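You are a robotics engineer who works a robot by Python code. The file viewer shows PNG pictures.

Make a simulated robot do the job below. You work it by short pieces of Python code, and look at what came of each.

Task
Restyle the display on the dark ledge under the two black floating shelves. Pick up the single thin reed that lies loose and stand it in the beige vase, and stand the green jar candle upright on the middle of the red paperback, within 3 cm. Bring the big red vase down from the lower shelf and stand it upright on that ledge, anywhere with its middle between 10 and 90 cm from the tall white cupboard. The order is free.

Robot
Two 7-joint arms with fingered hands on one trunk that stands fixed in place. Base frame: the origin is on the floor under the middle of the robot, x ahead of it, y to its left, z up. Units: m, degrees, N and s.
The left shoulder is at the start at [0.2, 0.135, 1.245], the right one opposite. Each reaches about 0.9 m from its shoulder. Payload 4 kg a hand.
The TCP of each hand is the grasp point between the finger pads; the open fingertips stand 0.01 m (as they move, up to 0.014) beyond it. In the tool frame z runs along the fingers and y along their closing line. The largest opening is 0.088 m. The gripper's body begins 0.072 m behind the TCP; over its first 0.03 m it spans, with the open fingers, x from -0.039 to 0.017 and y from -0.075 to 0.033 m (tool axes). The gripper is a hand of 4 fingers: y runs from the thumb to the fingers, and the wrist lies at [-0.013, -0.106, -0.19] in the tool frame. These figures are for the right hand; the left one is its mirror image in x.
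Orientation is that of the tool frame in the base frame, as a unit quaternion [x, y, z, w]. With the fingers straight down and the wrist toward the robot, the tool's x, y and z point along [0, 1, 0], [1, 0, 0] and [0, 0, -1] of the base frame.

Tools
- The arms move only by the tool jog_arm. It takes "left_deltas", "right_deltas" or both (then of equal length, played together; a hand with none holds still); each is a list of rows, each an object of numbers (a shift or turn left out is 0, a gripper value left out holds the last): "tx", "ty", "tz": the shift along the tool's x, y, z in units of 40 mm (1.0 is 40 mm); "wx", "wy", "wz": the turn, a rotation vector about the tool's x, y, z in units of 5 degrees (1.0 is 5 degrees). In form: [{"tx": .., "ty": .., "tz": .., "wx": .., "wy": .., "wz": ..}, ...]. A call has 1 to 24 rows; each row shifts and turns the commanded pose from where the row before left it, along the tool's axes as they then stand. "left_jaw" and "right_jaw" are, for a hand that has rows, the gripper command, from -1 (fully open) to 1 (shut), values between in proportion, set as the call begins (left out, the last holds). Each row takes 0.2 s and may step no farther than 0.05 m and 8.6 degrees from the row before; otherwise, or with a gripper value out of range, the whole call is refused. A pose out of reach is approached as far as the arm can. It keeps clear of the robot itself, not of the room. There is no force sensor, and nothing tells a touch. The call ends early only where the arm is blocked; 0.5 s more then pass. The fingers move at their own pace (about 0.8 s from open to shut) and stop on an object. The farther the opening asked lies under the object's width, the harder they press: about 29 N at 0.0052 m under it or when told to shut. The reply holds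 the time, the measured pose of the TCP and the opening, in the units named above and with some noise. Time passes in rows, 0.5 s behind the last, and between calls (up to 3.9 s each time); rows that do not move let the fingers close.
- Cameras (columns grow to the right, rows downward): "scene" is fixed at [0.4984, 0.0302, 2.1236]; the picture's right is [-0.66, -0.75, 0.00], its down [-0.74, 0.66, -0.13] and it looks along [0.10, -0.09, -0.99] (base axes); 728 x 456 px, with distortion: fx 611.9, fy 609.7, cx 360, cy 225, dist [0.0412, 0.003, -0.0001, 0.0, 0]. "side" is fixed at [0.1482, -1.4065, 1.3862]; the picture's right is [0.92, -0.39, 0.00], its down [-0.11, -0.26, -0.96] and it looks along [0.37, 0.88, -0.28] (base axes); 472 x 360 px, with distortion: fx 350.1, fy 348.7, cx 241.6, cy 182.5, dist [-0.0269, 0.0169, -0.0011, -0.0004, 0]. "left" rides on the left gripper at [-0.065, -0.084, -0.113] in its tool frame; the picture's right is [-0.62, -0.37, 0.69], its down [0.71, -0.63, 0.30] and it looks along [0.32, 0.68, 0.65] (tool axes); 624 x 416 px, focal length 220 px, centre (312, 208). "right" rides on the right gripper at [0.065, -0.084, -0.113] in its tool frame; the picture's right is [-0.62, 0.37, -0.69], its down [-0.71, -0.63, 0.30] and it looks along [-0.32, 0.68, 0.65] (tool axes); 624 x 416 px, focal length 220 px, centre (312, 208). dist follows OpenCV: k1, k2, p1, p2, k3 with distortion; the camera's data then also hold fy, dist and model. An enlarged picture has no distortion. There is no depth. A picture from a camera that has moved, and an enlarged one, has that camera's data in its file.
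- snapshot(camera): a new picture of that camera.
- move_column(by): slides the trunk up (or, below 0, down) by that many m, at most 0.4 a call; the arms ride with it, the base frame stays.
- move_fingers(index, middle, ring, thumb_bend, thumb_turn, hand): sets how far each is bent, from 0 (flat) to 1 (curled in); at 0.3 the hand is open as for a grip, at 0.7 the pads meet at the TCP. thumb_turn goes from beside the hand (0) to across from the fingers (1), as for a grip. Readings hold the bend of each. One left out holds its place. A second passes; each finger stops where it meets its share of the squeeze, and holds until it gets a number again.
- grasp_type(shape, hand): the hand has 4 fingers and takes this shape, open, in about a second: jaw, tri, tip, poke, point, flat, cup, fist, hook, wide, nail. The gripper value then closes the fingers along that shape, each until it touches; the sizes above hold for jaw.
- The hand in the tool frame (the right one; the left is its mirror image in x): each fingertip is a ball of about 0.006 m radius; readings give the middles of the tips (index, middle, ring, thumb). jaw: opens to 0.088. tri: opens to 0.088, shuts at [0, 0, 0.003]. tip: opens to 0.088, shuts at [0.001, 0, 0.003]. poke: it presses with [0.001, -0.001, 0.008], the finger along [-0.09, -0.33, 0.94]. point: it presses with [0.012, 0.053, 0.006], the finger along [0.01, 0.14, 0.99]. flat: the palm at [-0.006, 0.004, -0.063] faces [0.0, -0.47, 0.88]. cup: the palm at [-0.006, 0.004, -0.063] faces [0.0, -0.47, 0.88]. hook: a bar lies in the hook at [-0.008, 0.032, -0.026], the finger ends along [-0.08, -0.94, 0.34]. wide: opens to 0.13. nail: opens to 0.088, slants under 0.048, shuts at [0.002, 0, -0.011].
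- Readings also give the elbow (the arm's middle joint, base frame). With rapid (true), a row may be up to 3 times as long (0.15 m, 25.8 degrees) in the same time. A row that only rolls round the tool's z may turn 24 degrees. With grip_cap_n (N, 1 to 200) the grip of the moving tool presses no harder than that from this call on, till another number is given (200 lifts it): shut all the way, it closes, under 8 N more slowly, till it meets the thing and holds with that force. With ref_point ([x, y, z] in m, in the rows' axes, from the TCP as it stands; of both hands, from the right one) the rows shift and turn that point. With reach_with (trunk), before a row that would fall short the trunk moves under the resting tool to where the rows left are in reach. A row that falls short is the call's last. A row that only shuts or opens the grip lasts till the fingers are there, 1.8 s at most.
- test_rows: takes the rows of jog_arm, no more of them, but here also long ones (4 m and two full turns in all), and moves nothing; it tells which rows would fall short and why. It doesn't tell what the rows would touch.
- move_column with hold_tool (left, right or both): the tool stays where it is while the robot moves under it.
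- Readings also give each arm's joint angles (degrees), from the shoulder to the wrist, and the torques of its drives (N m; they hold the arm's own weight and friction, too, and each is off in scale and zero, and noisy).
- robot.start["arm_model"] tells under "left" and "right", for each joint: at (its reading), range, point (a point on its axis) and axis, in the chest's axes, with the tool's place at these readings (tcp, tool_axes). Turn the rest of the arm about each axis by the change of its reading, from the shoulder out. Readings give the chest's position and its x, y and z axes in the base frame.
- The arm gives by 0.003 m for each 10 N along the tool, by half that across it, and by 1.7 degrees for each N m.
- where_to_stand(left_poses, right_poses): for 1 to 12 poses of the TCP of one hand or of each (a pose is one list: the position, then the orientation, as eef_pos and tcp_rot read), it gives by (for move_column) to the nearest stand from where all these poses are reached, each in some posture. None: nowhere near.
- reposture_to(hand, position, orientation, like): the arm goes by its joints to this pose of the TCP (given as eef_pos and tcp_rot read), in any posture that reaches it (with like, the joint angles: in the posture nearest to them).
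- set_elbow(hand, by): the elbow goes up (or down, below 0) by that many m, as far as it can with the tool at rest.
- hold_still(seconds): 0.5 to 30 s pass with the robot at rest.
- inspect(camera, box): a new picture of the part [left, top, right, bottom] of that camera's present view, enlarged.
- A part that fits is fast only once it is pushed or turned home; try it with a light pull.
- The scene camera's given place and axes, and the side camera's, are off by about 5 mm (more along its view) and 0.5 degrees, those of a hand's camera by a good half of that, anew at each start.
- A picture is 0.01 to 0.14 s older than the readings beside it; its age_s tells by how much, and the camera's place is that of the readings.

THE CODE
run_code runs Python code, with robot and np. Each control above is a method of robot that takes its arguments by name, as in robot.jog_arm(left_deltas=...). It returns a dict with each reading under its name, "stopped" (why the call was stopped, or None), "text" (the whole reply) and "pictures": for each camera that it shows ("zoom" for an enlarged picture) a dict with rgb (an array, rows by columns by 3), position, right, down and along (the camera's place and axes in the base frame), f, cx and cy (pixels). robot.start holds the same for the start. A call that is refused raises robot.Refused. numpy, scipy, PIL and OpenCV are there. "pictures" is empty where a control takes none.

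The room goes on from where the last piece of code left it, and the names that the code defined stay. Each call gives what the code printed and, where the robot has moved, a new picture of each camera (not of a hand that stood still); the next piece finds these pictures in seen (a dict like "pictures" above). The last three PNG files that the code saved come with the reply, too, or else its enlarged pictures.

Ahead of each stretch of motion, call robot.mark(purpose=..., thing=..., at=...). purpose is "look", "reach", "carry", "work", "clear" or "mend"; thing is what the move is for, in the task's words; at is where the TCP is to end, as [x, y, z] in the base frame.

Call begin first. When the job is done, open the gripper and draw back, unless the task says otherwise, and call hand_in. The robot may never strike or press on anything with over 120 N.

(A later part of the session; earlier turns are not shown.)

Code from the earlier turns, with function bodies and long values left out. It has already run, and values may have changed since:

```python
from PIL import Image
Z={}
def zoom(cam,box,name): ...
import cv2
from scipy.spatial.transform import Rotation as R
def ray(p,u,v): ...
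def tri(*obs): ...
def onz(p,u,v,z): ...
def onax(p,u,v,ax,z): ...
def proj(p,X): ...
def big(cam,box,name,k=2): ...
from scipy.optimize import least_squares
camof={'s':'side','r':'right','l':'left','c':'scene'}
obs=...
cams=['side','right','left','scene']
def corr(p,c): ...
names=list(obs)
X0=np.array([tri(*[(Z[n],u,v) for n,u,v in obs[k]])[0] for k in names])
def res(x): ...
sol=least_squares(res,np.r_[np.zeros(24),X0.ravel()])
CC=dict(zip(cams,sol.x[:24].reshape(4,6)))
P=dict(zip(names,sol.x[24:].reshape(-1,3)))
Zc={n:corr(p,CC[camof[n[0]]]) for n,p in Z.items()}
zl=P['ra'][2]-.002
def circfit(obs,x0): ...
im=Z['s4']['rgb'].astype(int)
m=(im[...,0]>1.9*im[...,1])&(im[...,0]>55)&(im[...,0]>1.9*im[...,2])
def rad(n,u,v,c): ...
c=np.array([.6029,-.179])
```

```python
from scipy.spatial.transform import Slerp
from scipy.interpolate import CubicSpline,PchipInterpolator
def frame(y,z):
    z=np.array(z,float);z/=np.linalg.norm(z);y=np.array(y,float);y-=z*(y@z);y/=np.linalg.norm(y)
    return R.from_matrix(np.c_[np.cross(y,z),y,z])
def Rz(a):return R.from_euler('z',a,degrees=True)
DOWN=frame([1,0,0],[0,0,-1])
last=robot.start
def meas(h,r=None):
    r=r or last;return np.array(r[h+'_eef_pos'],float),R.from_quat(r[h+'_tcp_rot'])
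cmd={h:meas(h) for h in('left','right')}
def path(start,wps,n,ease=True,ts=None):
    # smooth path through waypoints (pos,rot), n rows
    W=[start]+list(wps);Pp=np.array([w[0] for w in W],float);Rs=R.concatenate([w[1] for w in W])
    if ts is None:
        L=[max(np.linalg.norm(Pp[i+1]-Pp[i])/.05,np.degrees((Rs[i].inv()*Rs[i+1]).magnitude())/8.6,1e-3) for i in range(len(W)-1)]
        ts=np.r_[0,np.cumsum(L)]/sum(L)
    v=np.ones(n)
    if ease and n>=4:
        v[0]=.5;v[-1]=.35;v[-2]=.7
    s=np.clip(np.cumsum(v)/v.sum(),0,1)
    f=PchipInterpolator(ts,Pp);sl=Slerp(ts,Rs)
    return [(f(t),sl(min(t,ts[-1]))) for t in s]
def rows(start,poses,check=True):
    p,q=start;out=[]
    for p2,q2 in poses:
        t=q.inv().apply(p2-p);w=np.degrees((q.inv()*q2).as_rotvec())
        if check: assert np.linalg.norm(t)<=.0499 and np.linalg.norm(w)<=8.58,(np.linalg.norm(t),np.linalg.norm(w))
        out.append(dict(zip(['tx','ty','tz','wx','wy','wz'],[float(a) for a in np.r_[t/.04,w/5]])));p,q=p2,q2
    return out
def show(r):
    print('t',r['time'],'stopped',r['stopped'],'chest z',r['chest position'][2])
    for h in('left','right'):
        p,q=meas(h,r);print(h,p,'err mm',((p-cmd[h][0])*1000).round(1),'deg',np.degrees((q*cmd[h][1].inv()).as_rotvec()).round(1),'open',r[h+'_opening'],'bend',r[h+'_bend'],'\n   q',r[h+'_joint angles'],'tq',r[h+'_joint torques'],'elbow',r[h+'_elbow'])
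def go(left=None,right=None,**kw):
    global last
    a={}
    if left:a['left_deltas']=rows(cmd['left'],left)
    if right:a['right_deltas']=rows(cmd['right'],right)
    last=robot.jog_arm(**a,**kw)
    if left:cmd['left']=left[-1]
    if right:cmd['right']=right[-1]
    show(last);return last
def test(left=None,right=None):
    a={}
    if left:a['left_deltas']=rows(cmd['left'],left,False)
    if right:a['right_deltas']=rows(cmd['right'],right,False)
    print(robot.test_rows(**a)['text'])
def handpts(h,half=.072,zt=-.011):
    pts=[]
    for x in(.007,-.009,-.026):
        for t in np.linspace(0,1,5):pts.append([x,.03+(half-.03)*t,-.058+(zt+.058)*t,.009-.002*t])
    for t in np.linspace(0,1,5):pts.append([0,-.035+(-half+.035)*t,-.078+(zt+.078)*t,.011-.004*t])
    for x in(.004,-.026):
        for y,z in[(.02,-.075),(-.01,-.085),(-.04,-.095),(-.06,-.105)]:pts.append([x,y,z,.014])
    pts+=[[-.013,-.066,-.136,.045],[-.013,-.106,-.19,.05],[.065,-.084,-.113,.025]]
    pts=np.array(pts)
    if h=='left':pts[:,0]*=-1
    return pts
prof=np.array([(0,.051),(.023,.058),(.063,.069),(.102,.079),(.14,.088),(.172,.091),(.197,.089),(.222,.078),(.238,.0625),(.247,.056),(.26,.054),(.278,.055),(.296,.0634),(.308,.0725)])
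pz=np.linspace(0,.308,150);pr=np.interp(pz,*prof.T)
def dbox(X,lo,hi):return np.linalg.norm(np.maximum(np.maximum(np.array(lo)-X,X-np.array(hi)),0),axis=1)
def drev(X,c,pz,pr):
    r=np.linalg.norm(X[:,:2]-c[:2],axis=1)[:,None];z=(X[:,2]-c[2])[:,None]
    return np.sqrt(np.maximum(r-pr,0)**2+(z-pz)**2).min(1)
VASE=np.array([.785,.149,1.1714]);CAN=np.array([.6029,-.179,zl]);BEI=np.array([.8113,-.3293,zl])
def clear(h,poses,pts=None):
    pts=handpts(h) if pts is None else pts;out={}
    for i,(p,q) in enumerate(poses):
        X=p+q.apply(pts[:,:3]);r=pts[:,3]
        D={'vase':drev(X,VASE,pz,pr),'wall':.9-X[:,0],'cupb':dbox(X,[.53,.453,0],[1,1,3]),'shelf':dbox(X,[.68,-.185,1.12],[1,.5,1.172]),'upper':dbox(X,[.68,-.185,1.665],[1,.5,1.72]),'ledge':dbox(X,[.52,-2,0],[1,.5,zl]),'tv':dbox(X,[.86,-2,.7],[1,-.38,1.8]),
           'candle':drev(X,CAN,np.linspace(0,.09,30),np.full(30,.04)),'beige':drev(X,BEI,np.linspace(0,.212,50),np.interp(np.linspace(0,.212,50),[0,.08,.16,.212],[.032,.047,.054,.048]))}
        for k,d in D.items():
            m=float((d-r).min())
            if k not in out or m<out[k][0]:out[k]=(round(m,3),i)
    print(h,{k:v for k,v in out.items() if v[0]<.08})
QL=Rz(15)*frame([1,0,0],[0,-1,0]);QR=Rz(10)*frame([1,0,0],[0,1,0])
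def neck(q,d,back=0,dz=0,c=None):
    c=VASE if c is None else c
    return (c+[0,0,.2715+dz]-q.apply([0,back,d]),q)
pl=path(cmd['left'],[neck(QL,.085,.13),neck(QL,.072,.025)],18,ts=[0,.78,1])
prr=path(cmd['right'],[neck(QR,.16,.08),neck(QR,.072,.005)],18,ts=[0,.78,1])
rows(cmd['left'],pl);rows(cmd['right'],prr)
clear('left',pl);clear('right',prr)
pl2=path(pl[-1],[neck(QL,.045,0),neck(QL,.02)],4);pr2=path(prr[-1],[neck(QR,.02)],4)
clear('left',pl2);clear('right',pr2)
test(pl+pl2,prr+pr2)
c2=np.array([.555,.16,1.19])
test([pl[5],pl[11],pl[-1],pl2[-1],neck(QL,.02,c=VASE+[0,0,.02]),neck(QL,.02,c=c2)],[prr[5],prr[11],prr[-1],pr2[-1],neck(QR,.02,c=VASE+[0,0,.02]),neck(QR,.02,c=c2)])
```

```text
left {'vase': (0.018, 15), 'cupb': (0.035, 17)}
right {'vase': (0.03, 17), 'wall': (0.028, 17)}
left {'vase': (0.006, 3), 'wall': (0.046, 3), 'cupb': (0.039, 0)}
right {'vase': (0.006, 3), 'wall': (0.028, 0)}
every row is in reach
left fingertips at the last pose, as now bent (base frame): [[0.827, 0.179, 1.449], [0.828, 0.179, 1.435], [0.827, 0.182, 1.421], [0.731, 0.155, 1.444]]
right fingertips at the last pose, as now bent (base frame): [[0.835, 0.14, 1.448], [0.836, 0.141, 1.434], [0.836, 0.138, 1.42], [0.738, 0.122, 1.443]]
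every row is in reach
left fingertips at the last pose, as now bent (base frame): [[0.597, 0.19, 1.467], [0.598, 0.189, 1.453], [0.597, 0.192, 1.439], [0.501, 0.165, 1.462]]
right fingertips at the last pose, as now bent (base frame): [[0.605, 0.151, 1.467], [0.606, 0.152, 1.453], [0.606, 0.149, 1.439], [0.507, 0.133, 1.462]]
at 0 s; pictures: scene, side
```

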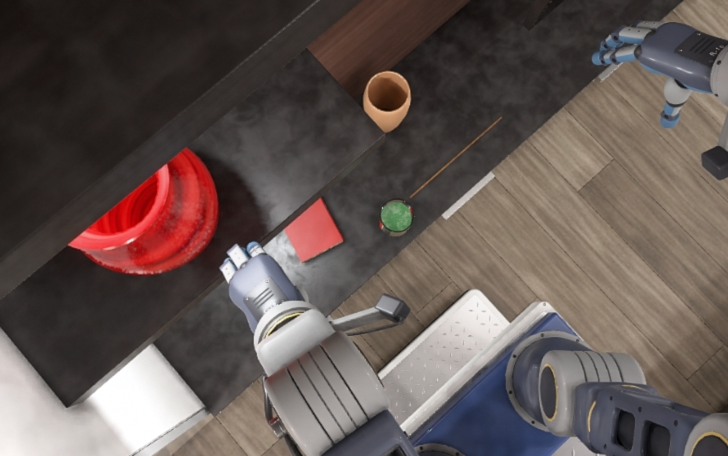

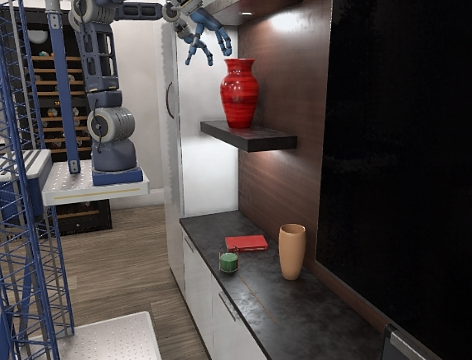

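```python
robot.mark(purpose='reach',thing='big red vase',at=[float(a) for a in pl2[-1][0]])
robot.grasp_type(shape='wide',hand='left');last=robot.grasp_type(shape='wide',hand='right')
print(last['left_fingertips'],last['right_fingertips'])
r=go(pl,prr)
```

```text
[[-0.0053, 0.0704, -0.0125], [0.009, 0.0716, -0.0108], [0.0225, 0.071, -0.0159], [-0.0001, -0.0707, -0.0121]] [[0.0044, 0.0699, -0.0122], [-0.0092, 0.0704, -0.0103], [-0.0225, 0.0681, -0.0119], [-0.0013, -0.0701, -0.0119]]
t 6.5 stopped None chest z 1.2439
left [0.7419 0.2111 1.4424] err mm [-0.3 -1.  -0.5] deg [-0.1  0.2 -0.1] open 0.13 bend [0.13, 0.15, 0.12, 0.0, 1.0] 
   q [-0.2, 25.3, -41.0, 101.1, 111.1, 86.0, -29.4] tq [-1.38, -12.68, -2.11, -4.66, 0.52, 0.42, 0.1] elbow [0.3802, 0.1576, 1.5572]
right [0.7907 0.0766 1.4442] err mm [-1.9 -0.6  1.3] deg [-0.1 -0.  -0. ] open 0.1289 bend [0.13, 0.15, 0.12, 0.0, 1.0] 
   q [11.1, 31.1, 17.4, 85.4, 96.6, 58.5, -29.8] tq [-0.08, -17.46, 1.35, -6.25, 0.46, 0.43, -0.02] elbow [0.4137, -0.1642, 1.5328]
at 6 s; pictures: scene, right, left, side
```

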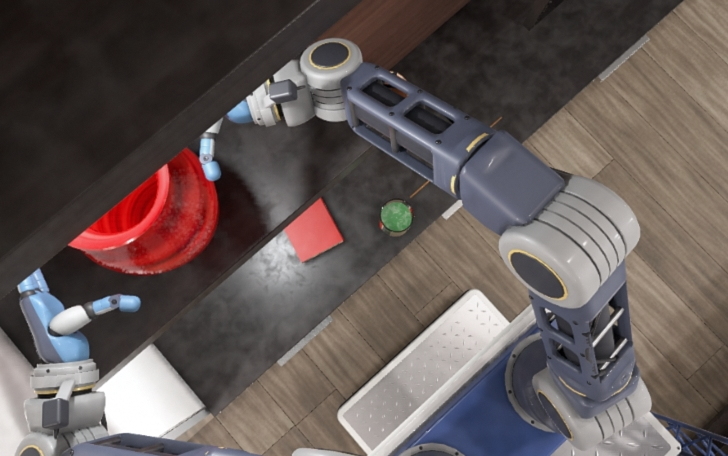

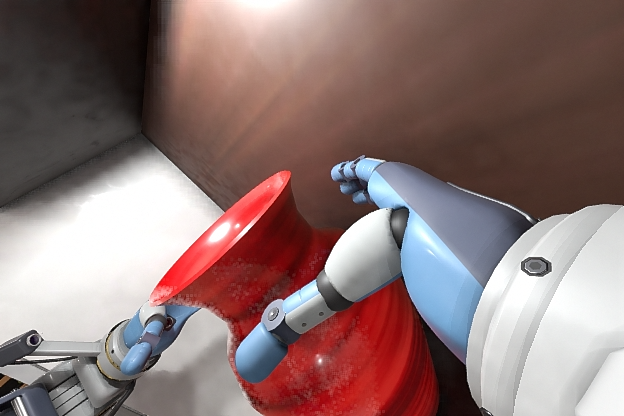

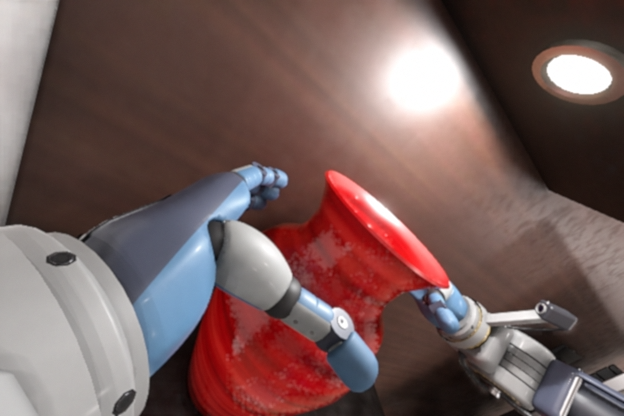

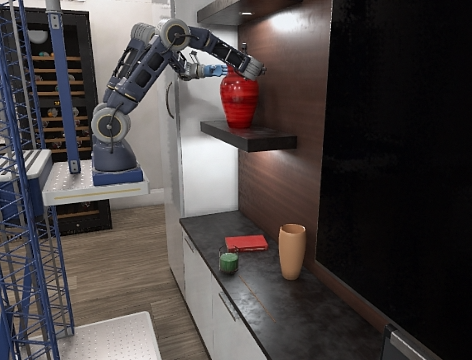

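```python
def overlay(p,name,curves,k=1):
    im=cv2.resize(p['rgb'],None,fx=k,fy=k,interpolation=cv2.INTER_CUBIC).copy()
    for X in curves:
        X=np.atleast_2d(X);X=X[(X-p['position'])@p['along']>.01]
        if len(X)==0:continue
        for u,v in (proj(p,X)+.5)*k-.5:
            if abs(u)<5000 and abs(v)<5000:cv2.circle(im,(int(round(u)),int(round(v))),1,(0,255,0),-1)
    Image.fromarray(im).save(name+'.png')
def circ(c,r,n=80):
    t=np.linspace(0,2*np.pi,n);return np.array(c)+np.c_[r*np.cos(t),r*np.sin(t),0*t]
cv_=[circ(VASE+[0,0,z],r) for z,r in prof[[-1,-3,-4,-6,-7,-9]]]
big('right',[130,150,370,390],'r2',2);big('left',[240,150,480,390],'l3',2)
overlay(Z['r2'],'r2',cv_);overlay(Z['l3'],'l3',cv_)
```

```text
at 6 s; pictures: r2.png, l3.png
```

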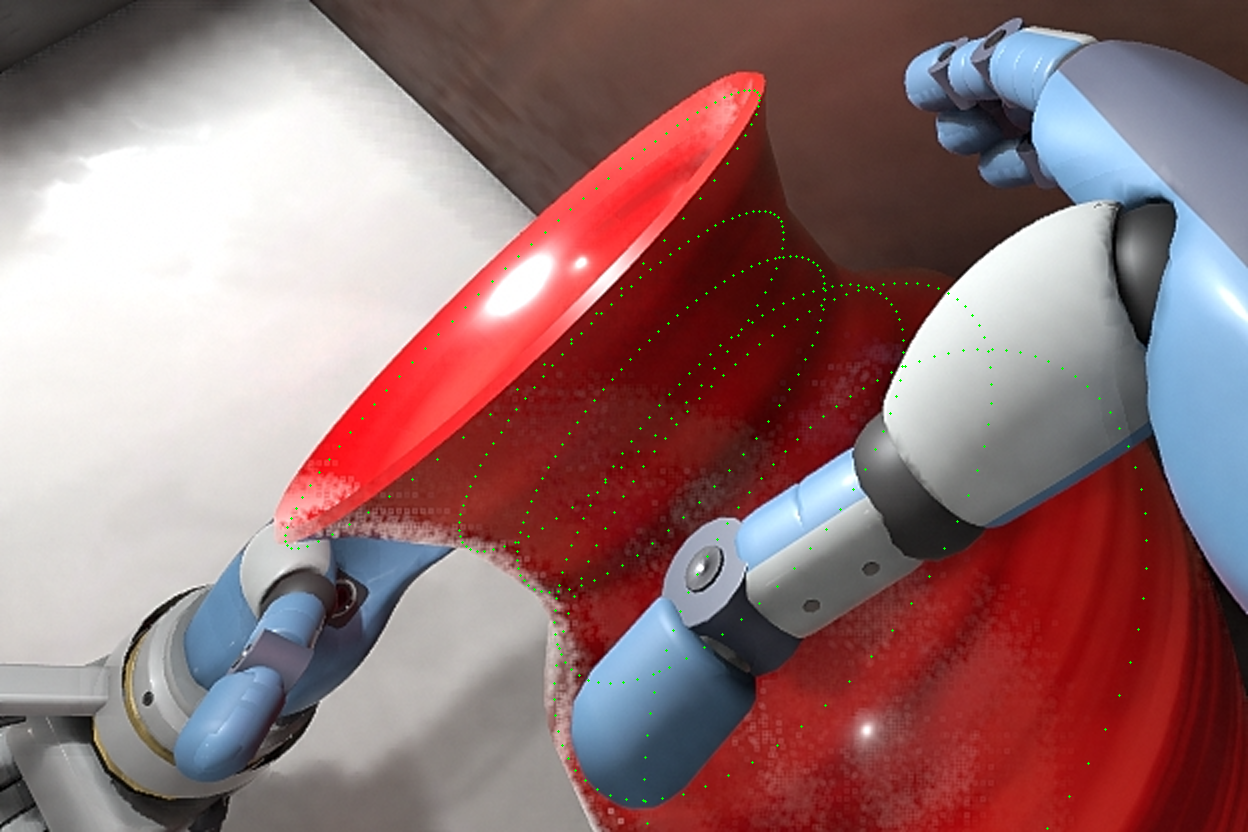

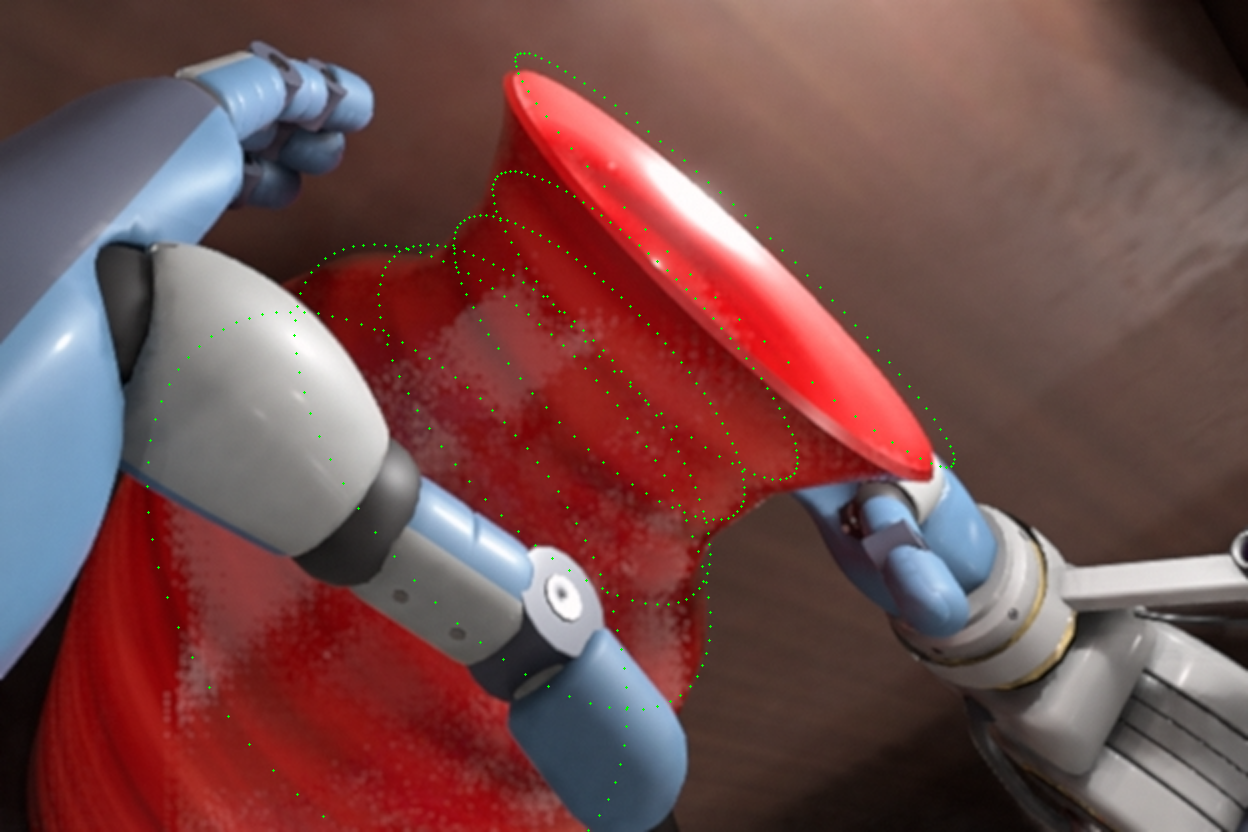

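```python
Zc['r2']=Z['r2'];Zc['l3']=Z['l3']
ro=[('r2',u,v) for u,v in [(748,72),(765,85),(690,102),(600,165),(500,251),(400,350),(310,455),(275,520),(290,541),(400,487),(560,338),(680,218)]]
lo=[('l3',u,v) for u,v in [(520,70),(503,85),(570,88),(650,143),(750,228),(850,337),(915,427),(933,468),(900,474),(800,417),(680,308),(570,185)]]
print(circfit(ro,[.785,.149,1.479,.0725]),circfit(lo,[.785,.149,1.479,.0725]),circfit(ro+lo,[.785,.149,1.479,.0725]))
```

```text
(array([1.0121, 0.8826, 1.3789, 0.3615]), np.float64(12.126803636110221)) (array([10.8292, -9.7087, -0.6986,  4.8619]), np.float64(10.86076676188855)) (array([0.7888, 0.1645, 1.4783, 0.0811]), np.float64(39.6774764824804))
at 6 s; pictures: none, as the robot has not moved
```

```python
def conic_res(p,uv,c,r):
    K=np.array([[p['f'],0,p['cx']],[0,p['f'],p['cy']],[0,0,1.]]);M=np.array([p['right'],p['down'],p['along']])
    H=K@M@np.c_[[r,0,0],[0,r,0],np.array(c)-p['position']];Hi=np.linalg.inv(H);C=Hi.T@np.diag([1,1,-1.])@Hi
    x=np.r_[uv,1.];g=2*(C@x)[:2];return (x@C@x)/np.linalg.norm(g)
def cfit(obs,x0,sig):
    x0=np.array(x0)
    f=lambda x:np.r_[[conic_res(Zc[n],(u,v),x[:3],x[3])/2 for n,u,v in obs],(x-x0)/sig]
    s=least_squares(f,x0,x_scale=.001);return s.x.round(4),np.abs(s.fun).max().round(1)
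for o in(ro,lo):print(cfit(o,[.785,.149,1.479,.0725],np.array([.01,.01,.01,.0003])))
print(ro[0],len(ro))
```

```text
(array([0.7843, 0.1394, 1.4833, 0.0725]), np.float64(4.7))
(array([0.7845, 0.1496, 1.4744, 0.0725]), np.float64(4.0))
('r2', 748, 72) 12
at 6 s; pictures: none, as the robot has not moved
```

```python
VASE=np.array([.7845,.147,1.1714])
pl2=path(cmd['left'],[neck(QL,.047,0.002),neck(QL,.02)],5);pr2=path(cmd['right'],[neck(QR,.02)],5)
r=go(pl2,pr2)
r=go([cmd['left']],[cmd['right']],left_jaw=1,right_jaw=1,grip_cap_n=20)
print(r['left_fingertips'],r['right_fingertips'])
```

```text
t 8.0 stopped None chest z 1.2439
left [0.7788 0.1671 1.4434] err mm [-0.5  0.8  0.5] deg [-0.1  0.2 -0.1] open 0.13 bend [0.13, 0.15, 0.12, 0.0, 1.0] 
   q [-4.6, 26.4, -38.0, 98.6, 114.4, 79.0, -29.3] tq [-0.83, -13.08, -2.19, -5.05, 0.51, 0.51, 0.08] elbow [0.3847, 0.1422, 1.5556]
right [0.7869 0.1279 1.4424] err mm [-1.1  0.6 -0.5] deg [-0.2 -0.   0.1] open 0.1289 bend [0.13, 0.15, 0.12, 0.0, 1.0] 
   q [6.7, 31.2, 19.2, 85.6, 99.6, 53.1, -32.1] tq [-0.13, -16.88, 1.46, -6.56, 0.45, 0.41, -0.07] elbow [0.418, -0.1489, 1.5319]
t 10.1 stopped None chest z 1.2438
left [0.7786 0.1682 1.4421] err mm [-0.7  1.9 -0.8] deg [-0.1  0.2  0.3] open 0.0941 bend [0.29, 0.28, 0.28, 0.17, 0.97] 
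   q [-4.6, 26.5, -38.1, 98.7, 114.6, 78.9, -29.4] tq [-2.85, -13.93, -0.48, -5.12, 0.44, 1.27, 0.05] elbow [0.3874, 0.1452, 1.5549]
right [0.7881 0.1259 1.4428] err mm [ 0.1 -1.4 -0.1] deg [-0.2 -0.1 -0.2] open 0.0984 bend [0.28, 0.28, 0.26, 0.1, 0.98] 
   q [6.8, 31.2, 19.2, 85.7, 99.7, 53.0, -32.3] tq [-2.25, -17.83, 2.95, -6.15, 0.27, 0.91, -0.01] elbow [0.419, -0.1478, 1.5343]
[[-0.0043, 0.0515, 0.0016], [0.0087, 0.0523, 0.0024], [0.0232, 0.0535, -0.0009], [0.0005, -0.0551, -0.0017]] [[0.0041, 0.0533, -0.0013], [-0.0085, 0.0546, 0.0023], [-0.0233, 0.0553, -0.0032], [-0.0003, -0.0566, -0.0027]]
at 10 s; pictures: scene, right, left, side
```

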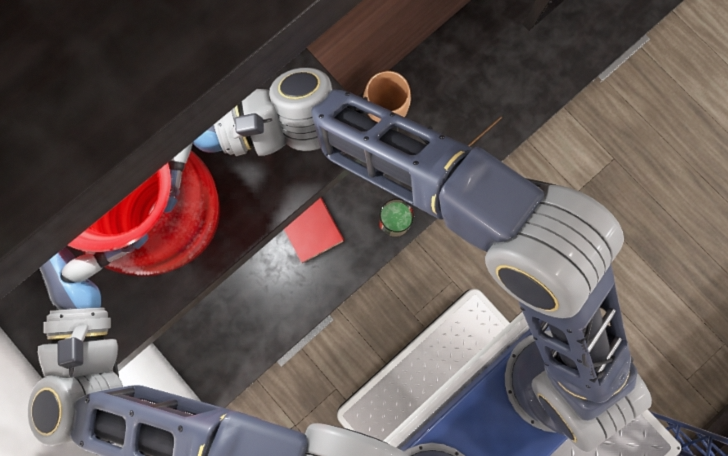

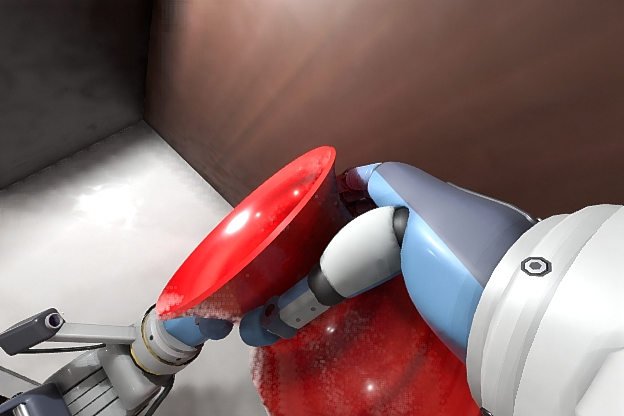

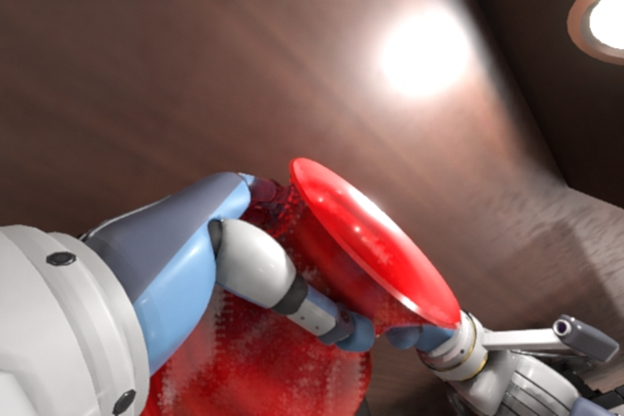

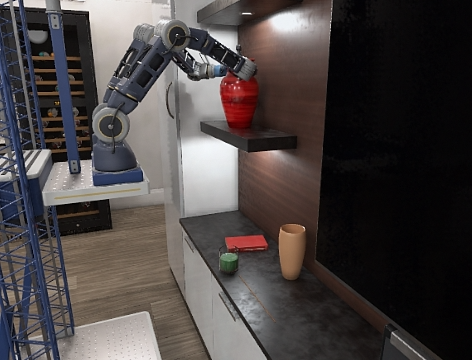

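```python
big('side',[200,50,300,150],'s8')
VT=np.array([.70,.185,zl])
robot.mark(purpose='carry',thing='big red vase',at=[float(a) for a in neck(QL,.02,c=VT)[0]])
def both(cs,n,**kw):
    a=path(cmd['left'],[neck(QL,.02,c=np.array(c)) for c in cs],n,**kw);b=path(cmd['right'],[neck(QR,.02,c=np.array(c)) for c in cs],n,**kw);return a,b
r=go(*both([VASE+[0,0,.025]],5))
big('side',[200,50,300,150],'s9')
print(r['left_fingertips'],r['right_fingertips'])
```

```text
t 11.5 stopped None chest z 1.2438
left [0.7772 0.1712 1.4668] err mm [-2.1  4.9 -1.1] deg [0.1 0.2 0.1] open 0.0865 bend [0.33, 0.34, 0.33, 0.38, 0.99] 
   q [-4.2, 24.8, -38.5, 96.2, 112.3, 77.9, -25.6] tq [-6.7, -13.83, 2.48, -7.24, 0.93, 1.52, 0.1] elbow [0.3769, 0.1428, 1.5589]
right [0.7897 0.1207 1.4638] err mm [ 1.7 -6.6 -4.1] deg [-0.5  0.1 -0.3] open 0.0972 bend [0.27, 0.27, 0.26, 0.11, 0.98] 
   q [6.9, 30.0, 18.7, 83.4, 97.1, 52.6, -27.5] tq [-6.21, -22.89, 6.89, -8.9, 1.14, 2.27, 0.05] elbow [0.4115, -0.1506, 1.5394]
[[-0.0047, 0.0469, 0.0032], [0.0106, 0.0462, 0.004], [0.0231, 0.0461, 0.0008], [0.0006, -0.0459, 0.0017]] [[0.0021, 0.055, -0.0022], [-0.0111, 0.0549, 0.0023], [-0.0233, 0.0553, -0.0032], [-0.0017, -0.0568, -0.0013]]
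at 11 s; pictures: scene, right, left, side, s8.png, s9.png
```

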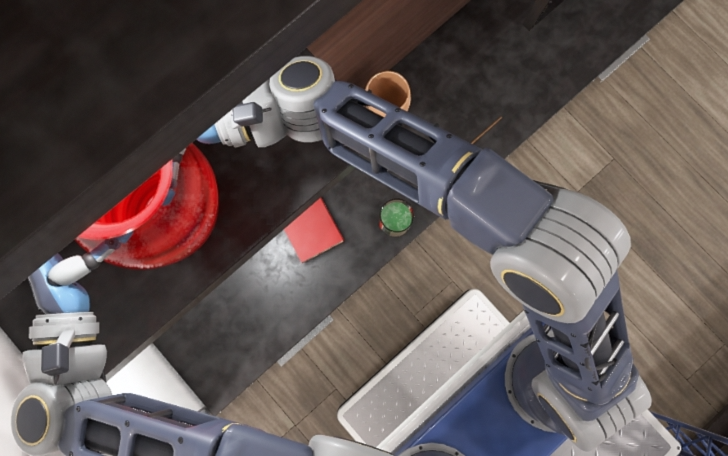

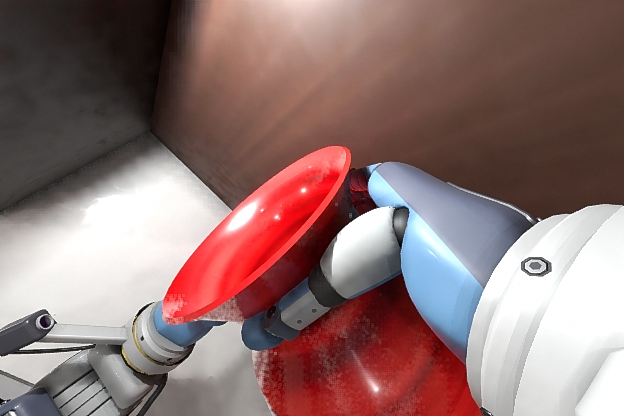

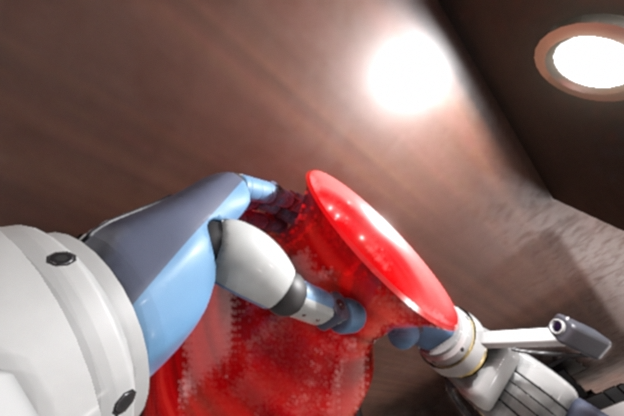

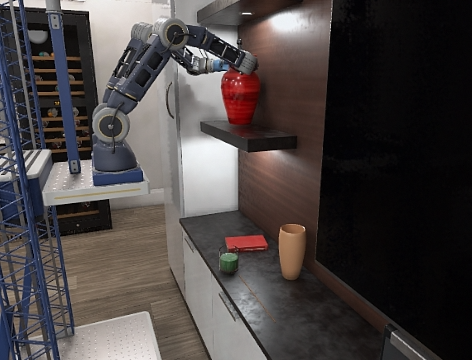

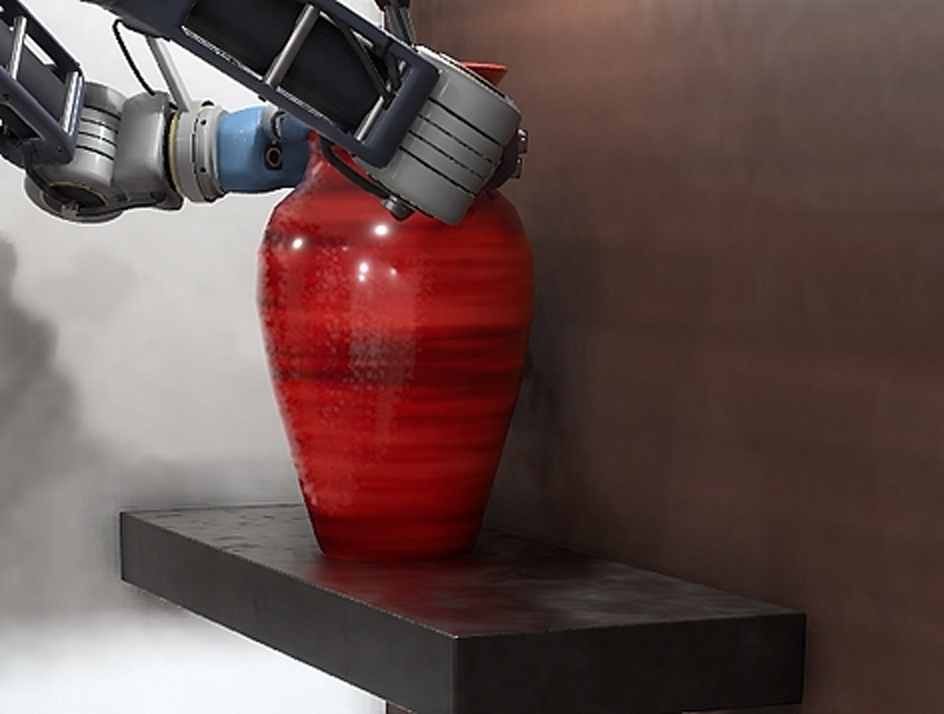

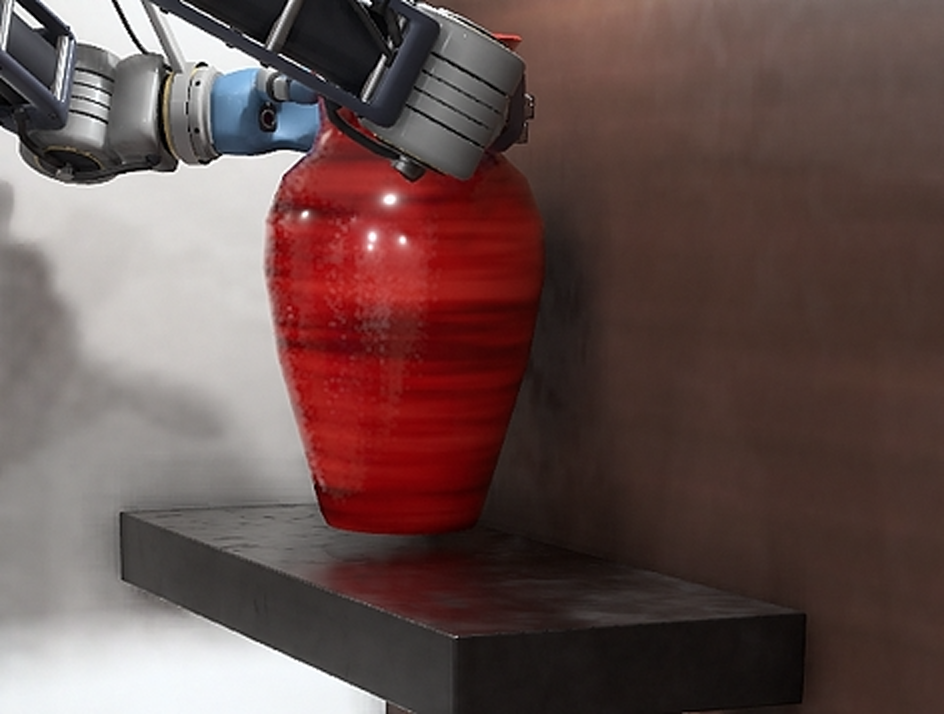

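```python
r=robot.snapshot(camera='left');print(r['text'])
big('side',[200,50,300,150],'s10')
big('right',[130,130,400,400],'r3',2);big('left',[220,130,490,400],'l4',2)
```

```text
taken
at 11 s; pictures: s10.png, r3.png, l4.png
```

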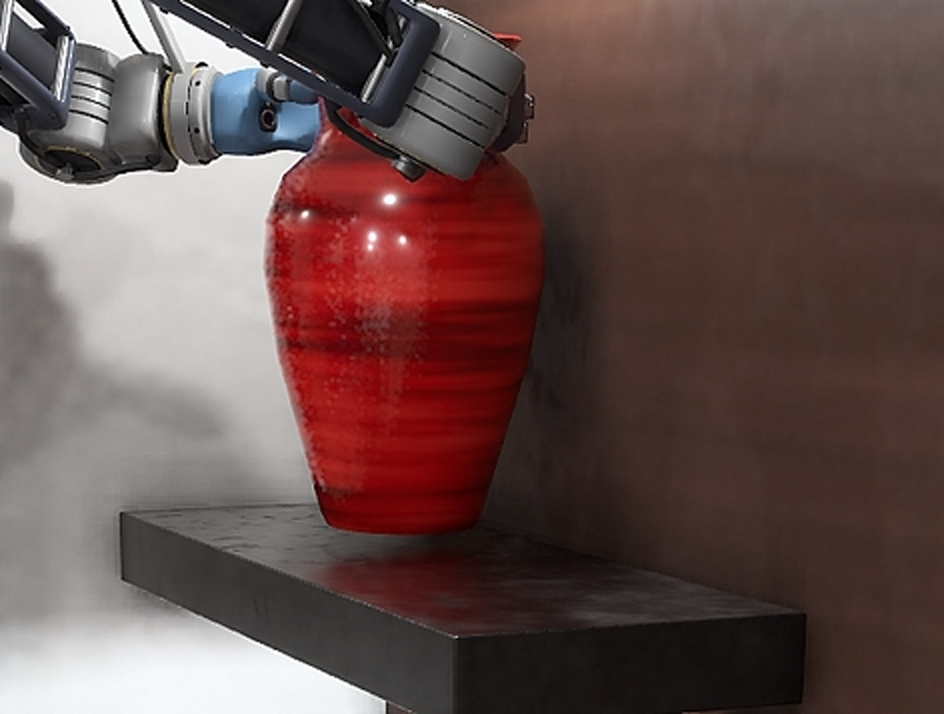

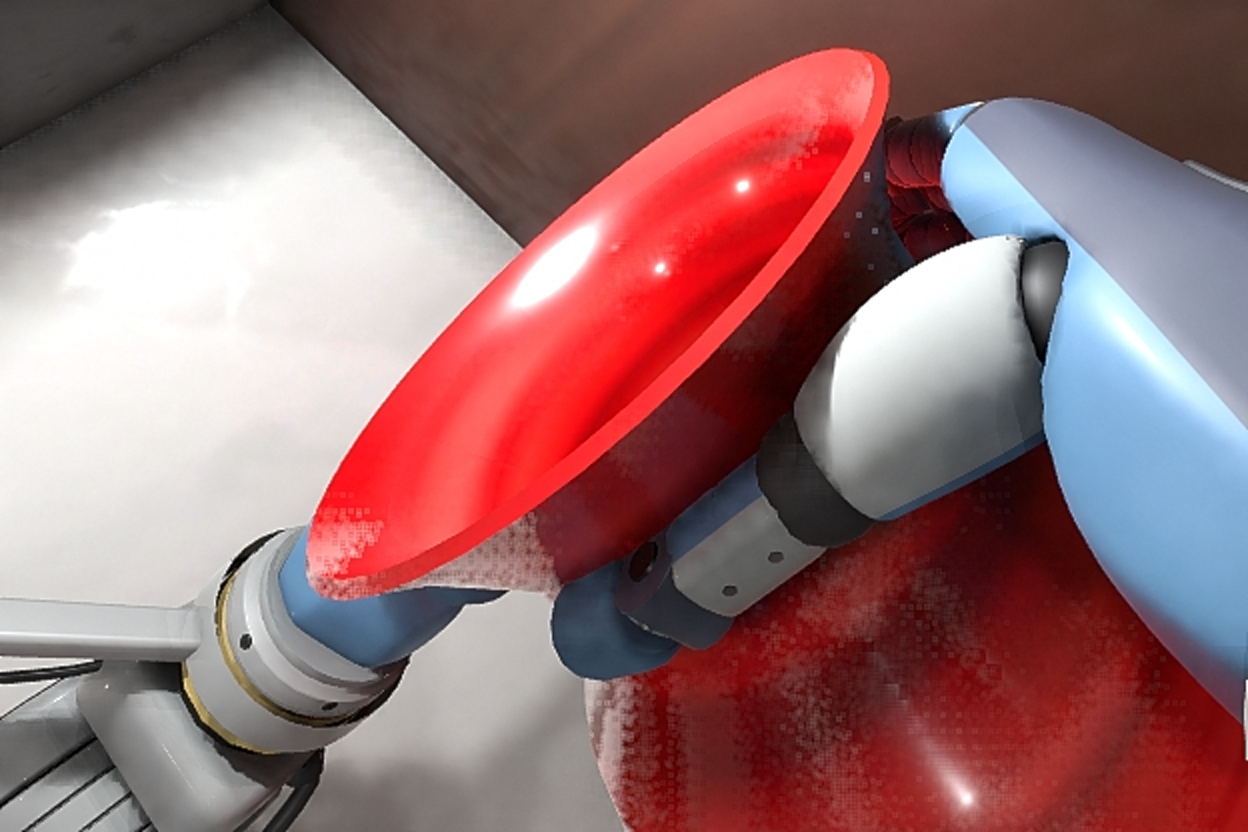

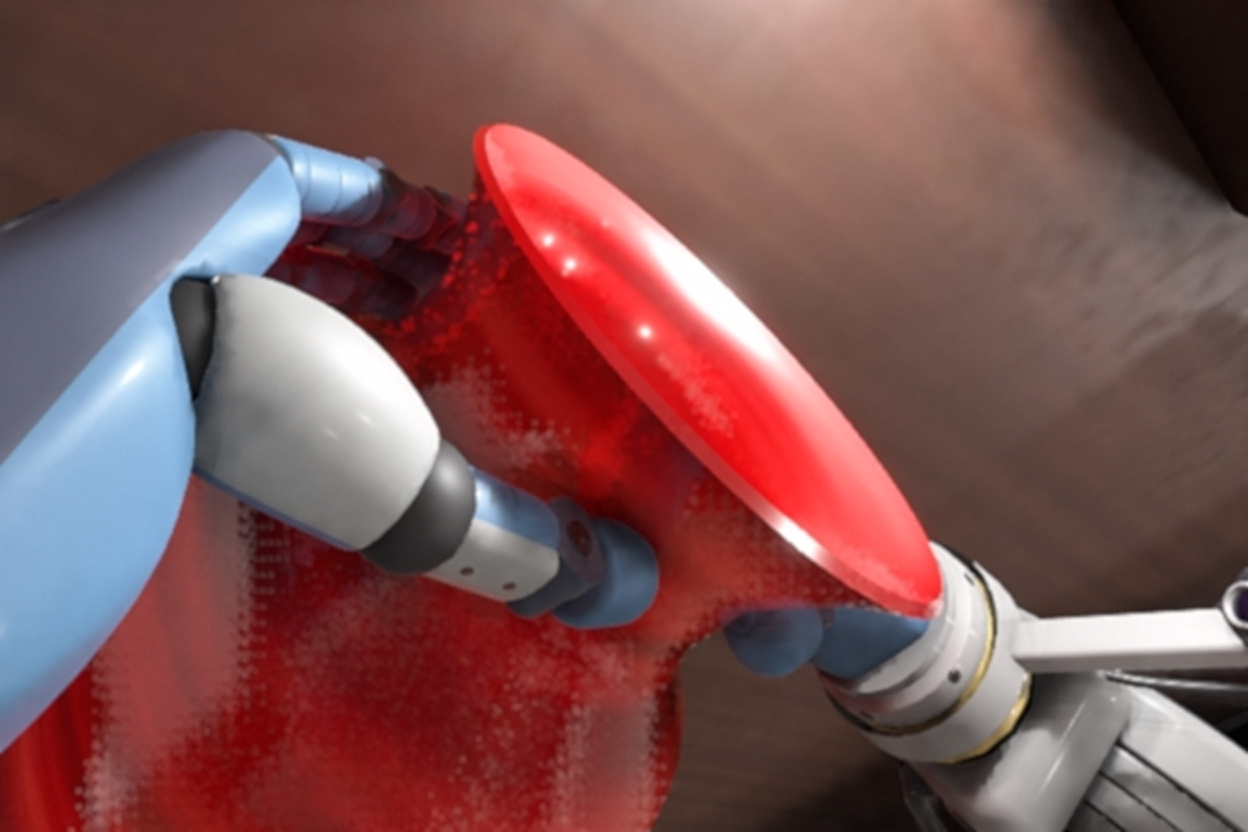

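```python
DD=.0175
def both(cs,n,**kw):
    a=path(cmd['left'],[neck(QL,DD,c=np.array(c)) for c in cs],n,**kw);b=path(cmd['right'],[neck(QR,DD,c=np.array(c)) for c in cs],n,**kw);return a,b
r=go(*both([VASE+[-.04,.006,.03]],6))
print(r['left_fingertips'],r['right_fingertips'])
big('side',[200,50,300,150],'s10')
```

```text
t 13.2 stopped None chest z 1.2438
left [0.7392 0.1749 1.4729] err mm [-0.8  5.   0. ] deg [0.1 0.2 0.3] open 0.094 bend [0.3, 0.31, 0.32, 0.38, 0.98] 
   q [-4.8, 19.0, -39.4, 103.0, 109.5, 78.3, -27.9] tq [-5.99, -12.23, 3.09, -6.61, 0.52, 2.09, 0.08] elbow [0.3481, 0.146, 1.5744]
right [0.749  0.1308 1.4688] err mm [ 1.5 -5.  -4.1] deg [-0.5  0.1 -0.3] open 0.0985 bend [0.28, 0.27, 0.27, 0.11, 0.98] 
   q [7.6, 23.7, 20.0, 92.5, 101.2, 52.4, -31.4] tq [-5.0, -21.07, 6.5, -9.36, 1.14, 2.33, 0.12] elbow [0.3766, -0.1492, 1.5605]
[[-0.0058, 0.0505, 0.001], [0.0097, 0.0495, 0.0044], [0.023, 0.0484, 0.0009], [0.0009, -0.052, -0.0007]] [[0.0021, 0.055, -0.0022], [-0.0111, 0.0549, 0.0023], [-0.0243, 0.055, -0.0029], [0.0001, -0.057, -0.0021]]
at 13 s; pictures: scene, right, left, side, s10.png
```

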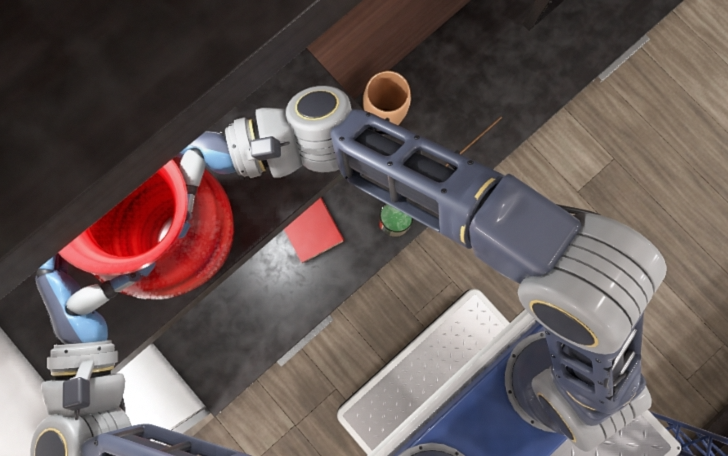

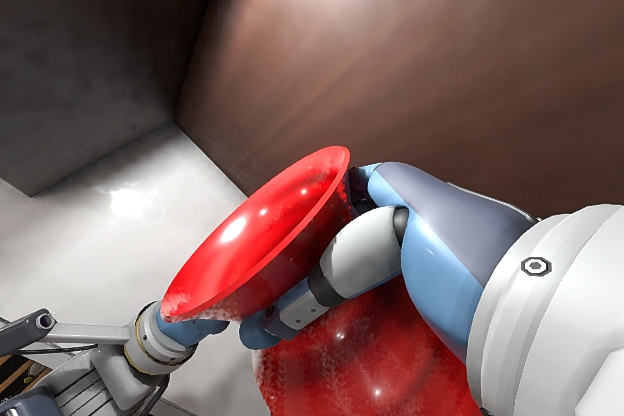

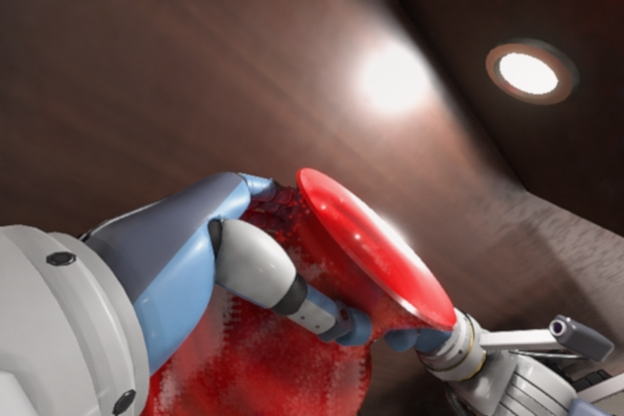

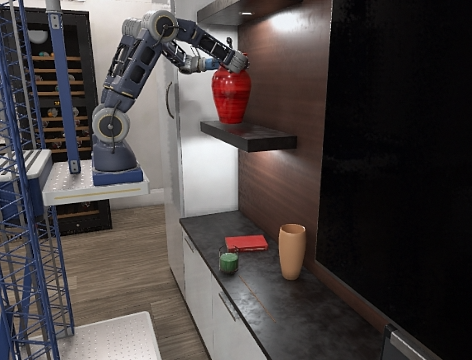

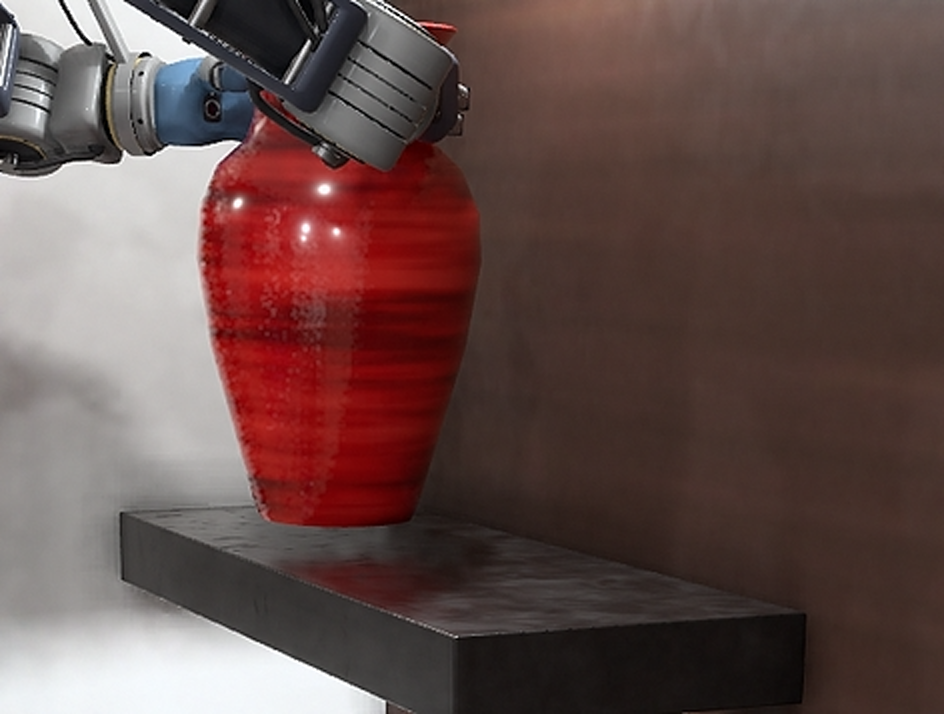

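```python
a,b=both([[.55,.175,1.20]],10)
cs=[[.55,.175,1.20],[.55,.18,1.14],[.60,.183,1.07],[.70,.185,zl+.4]]
test([neck(QL,DD,c=np.array(c)) for c in cs],[neck(QR,DD,c=np.array(c)) for c in cs])
r=go(a,b)
print(r['left_fingertips'],r['right_fingertips'])
```

```text
every row is in reach
left fingertips at the last pose, as now bent (base frame): [[0.744, 0.214, 1.303], [0.743, 0.211, 1.288], [0.741, 0.214, 1.275], [0.644, 0.19, 1.298]]
right fingertips at the last pose, as now bent (base frame): [[0.756, 0.176, 1.3], [0.755, 0.179, 1.288], [0.756, 0.175, 1.274], [0.646, 0.156, 1.298]]
t 15.6 stopped None chest z 1.2438
left [0.5439 0.1962 1.4709] err mm [-1.6  4.3 -0.6] deg [-0.   0.1  0.4] open 0.0944 bend [0.3, 0.31, 0.32, 0.38, 0.98] 
   q [-4.0, -8.8, -48.1, 129.6, 89.3, 79.3, -34.0] tq [-4.41, -2.89, 4.91, -4.64, 0.27, 2.17, 0.18] elbow [0.1736, 0.168, 1.6031]
right [0.5541 0.1521 1.4685] err mm [ 1.1 -5.7 -3. ] deg [-0.4  0.3 -0.5] open 0.0993 bend [0.28, 0.27, 0.27, 0.08, 0.98] 
   q [7.2, -5.4, 22.3, 129.1, 118.0, 56.8, -41.5] tq [-4.54, -8.95, 4.02, -9.99, 0.8, 2.69, 0.04] elbow [0.2047, -0.1208, 1.6076]
[[-0.0045, 0.0529, 0.0016], [0.0101, 0.0494, 0.0026], [0.023, 0.0484, 0.0009], [0.0002, -0.0533, -0.0014]] [[0.0033, 0.0547, -0.0014], [-0.0113, 0.0532, 0.0021], [-0.024, 0.0533, -0.0019], [-0.0017, -0.0576, -0.0018]]
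at 16 s; pictures: scene, right, left, side
```

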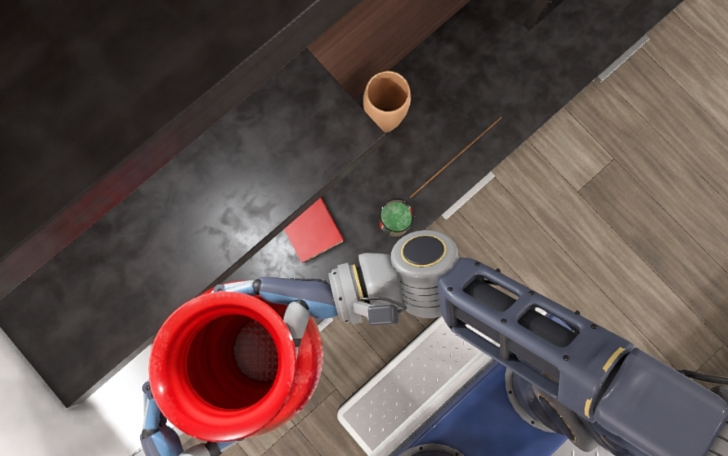

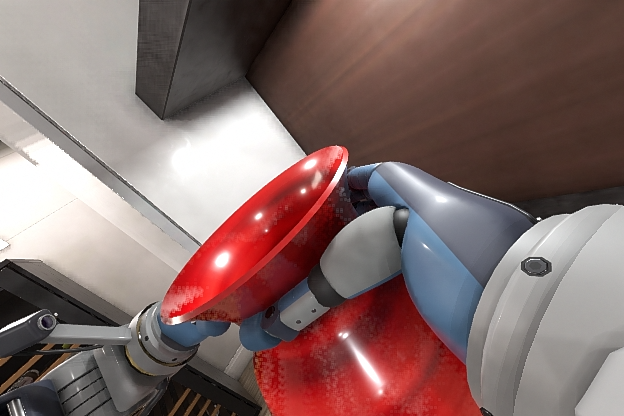

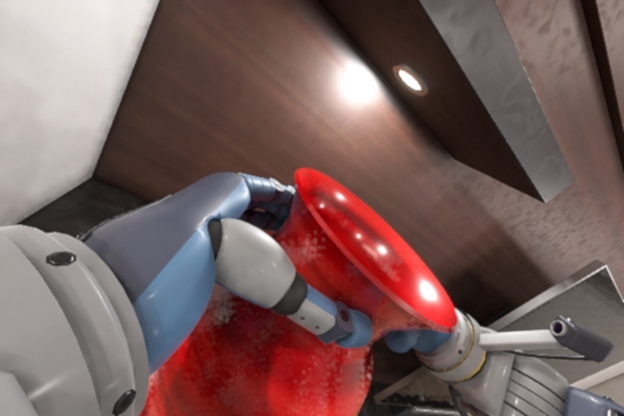

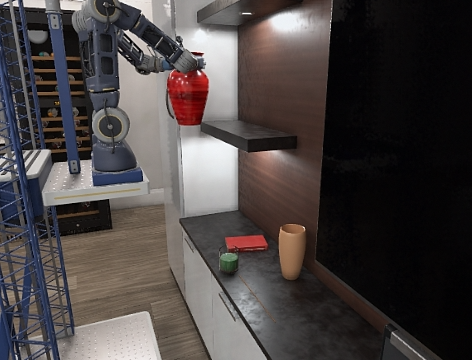

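```python
def pl_(p,q):return [float(a) for a in np.r_[p,q.as_quat()]]
QI=Rz(45)*frame([0,-1,0],[1,0,0])
print(robot.where_to_stand(right_poses=[pl_(*neck(QR,DD,c=VT)),pl_([.603,-.179,.69],DOWN),pl_([.75,-.016,.72],DOWN),pl_([.621,-.30,.635],DOWN),pl_([.811,-.329,1.13],QI),pl_([.811,-.329,.9],QI)])['text'])
z0=last['chest position'][2]
last=robot.move_column(by=-.4)
dz=last['chest position'][2]-z0;print(dz)
for h in cmd:cmd[h]=(cmd[h][0]+[0,0,-.4],cmd[h][1])
show(last)
big('side',[140,120,300,280],'s11')
```

```text
by: -0.1
-0.39980000000000004
t 21.1 stopped None chest z 0.844
left [0.5421 0.1962 1.0714] err mm [-3.4  4.3 -0.1] deg [0.  0.1 0.1] open 0.0923 bend [0.29, 0.31, 0.32, 0.38, 0.98] 
   q [-3.3, -8.8, -47.6, 129.6, 89.2, 79.5, -34.0] tq [-4.57, -2.48, 4.66, -4.65, 0.64, 1.89, 0.16] elbow [0.1729, 0.1623, 1.2069]
right [0.5507 0.1533 1.0691] err mm [-2.3 -4.5 -2.4] deg [-0.5  0.3 -0.2] open 0.1001 bend [0.28, 0.27, 0.27, 0.04, 0.98] 
   q [8.6, -5.6, 23.6, 129.1, 117.9, 56.9, -41.3] tq [-4.38, -8.91, 3.91, -9.55, 0.78, 2.85, 0.01] elbow [0.2018, -0.1194, 1.2099]
at 21 s; pictures: scene, right, left, side, s11.png
```

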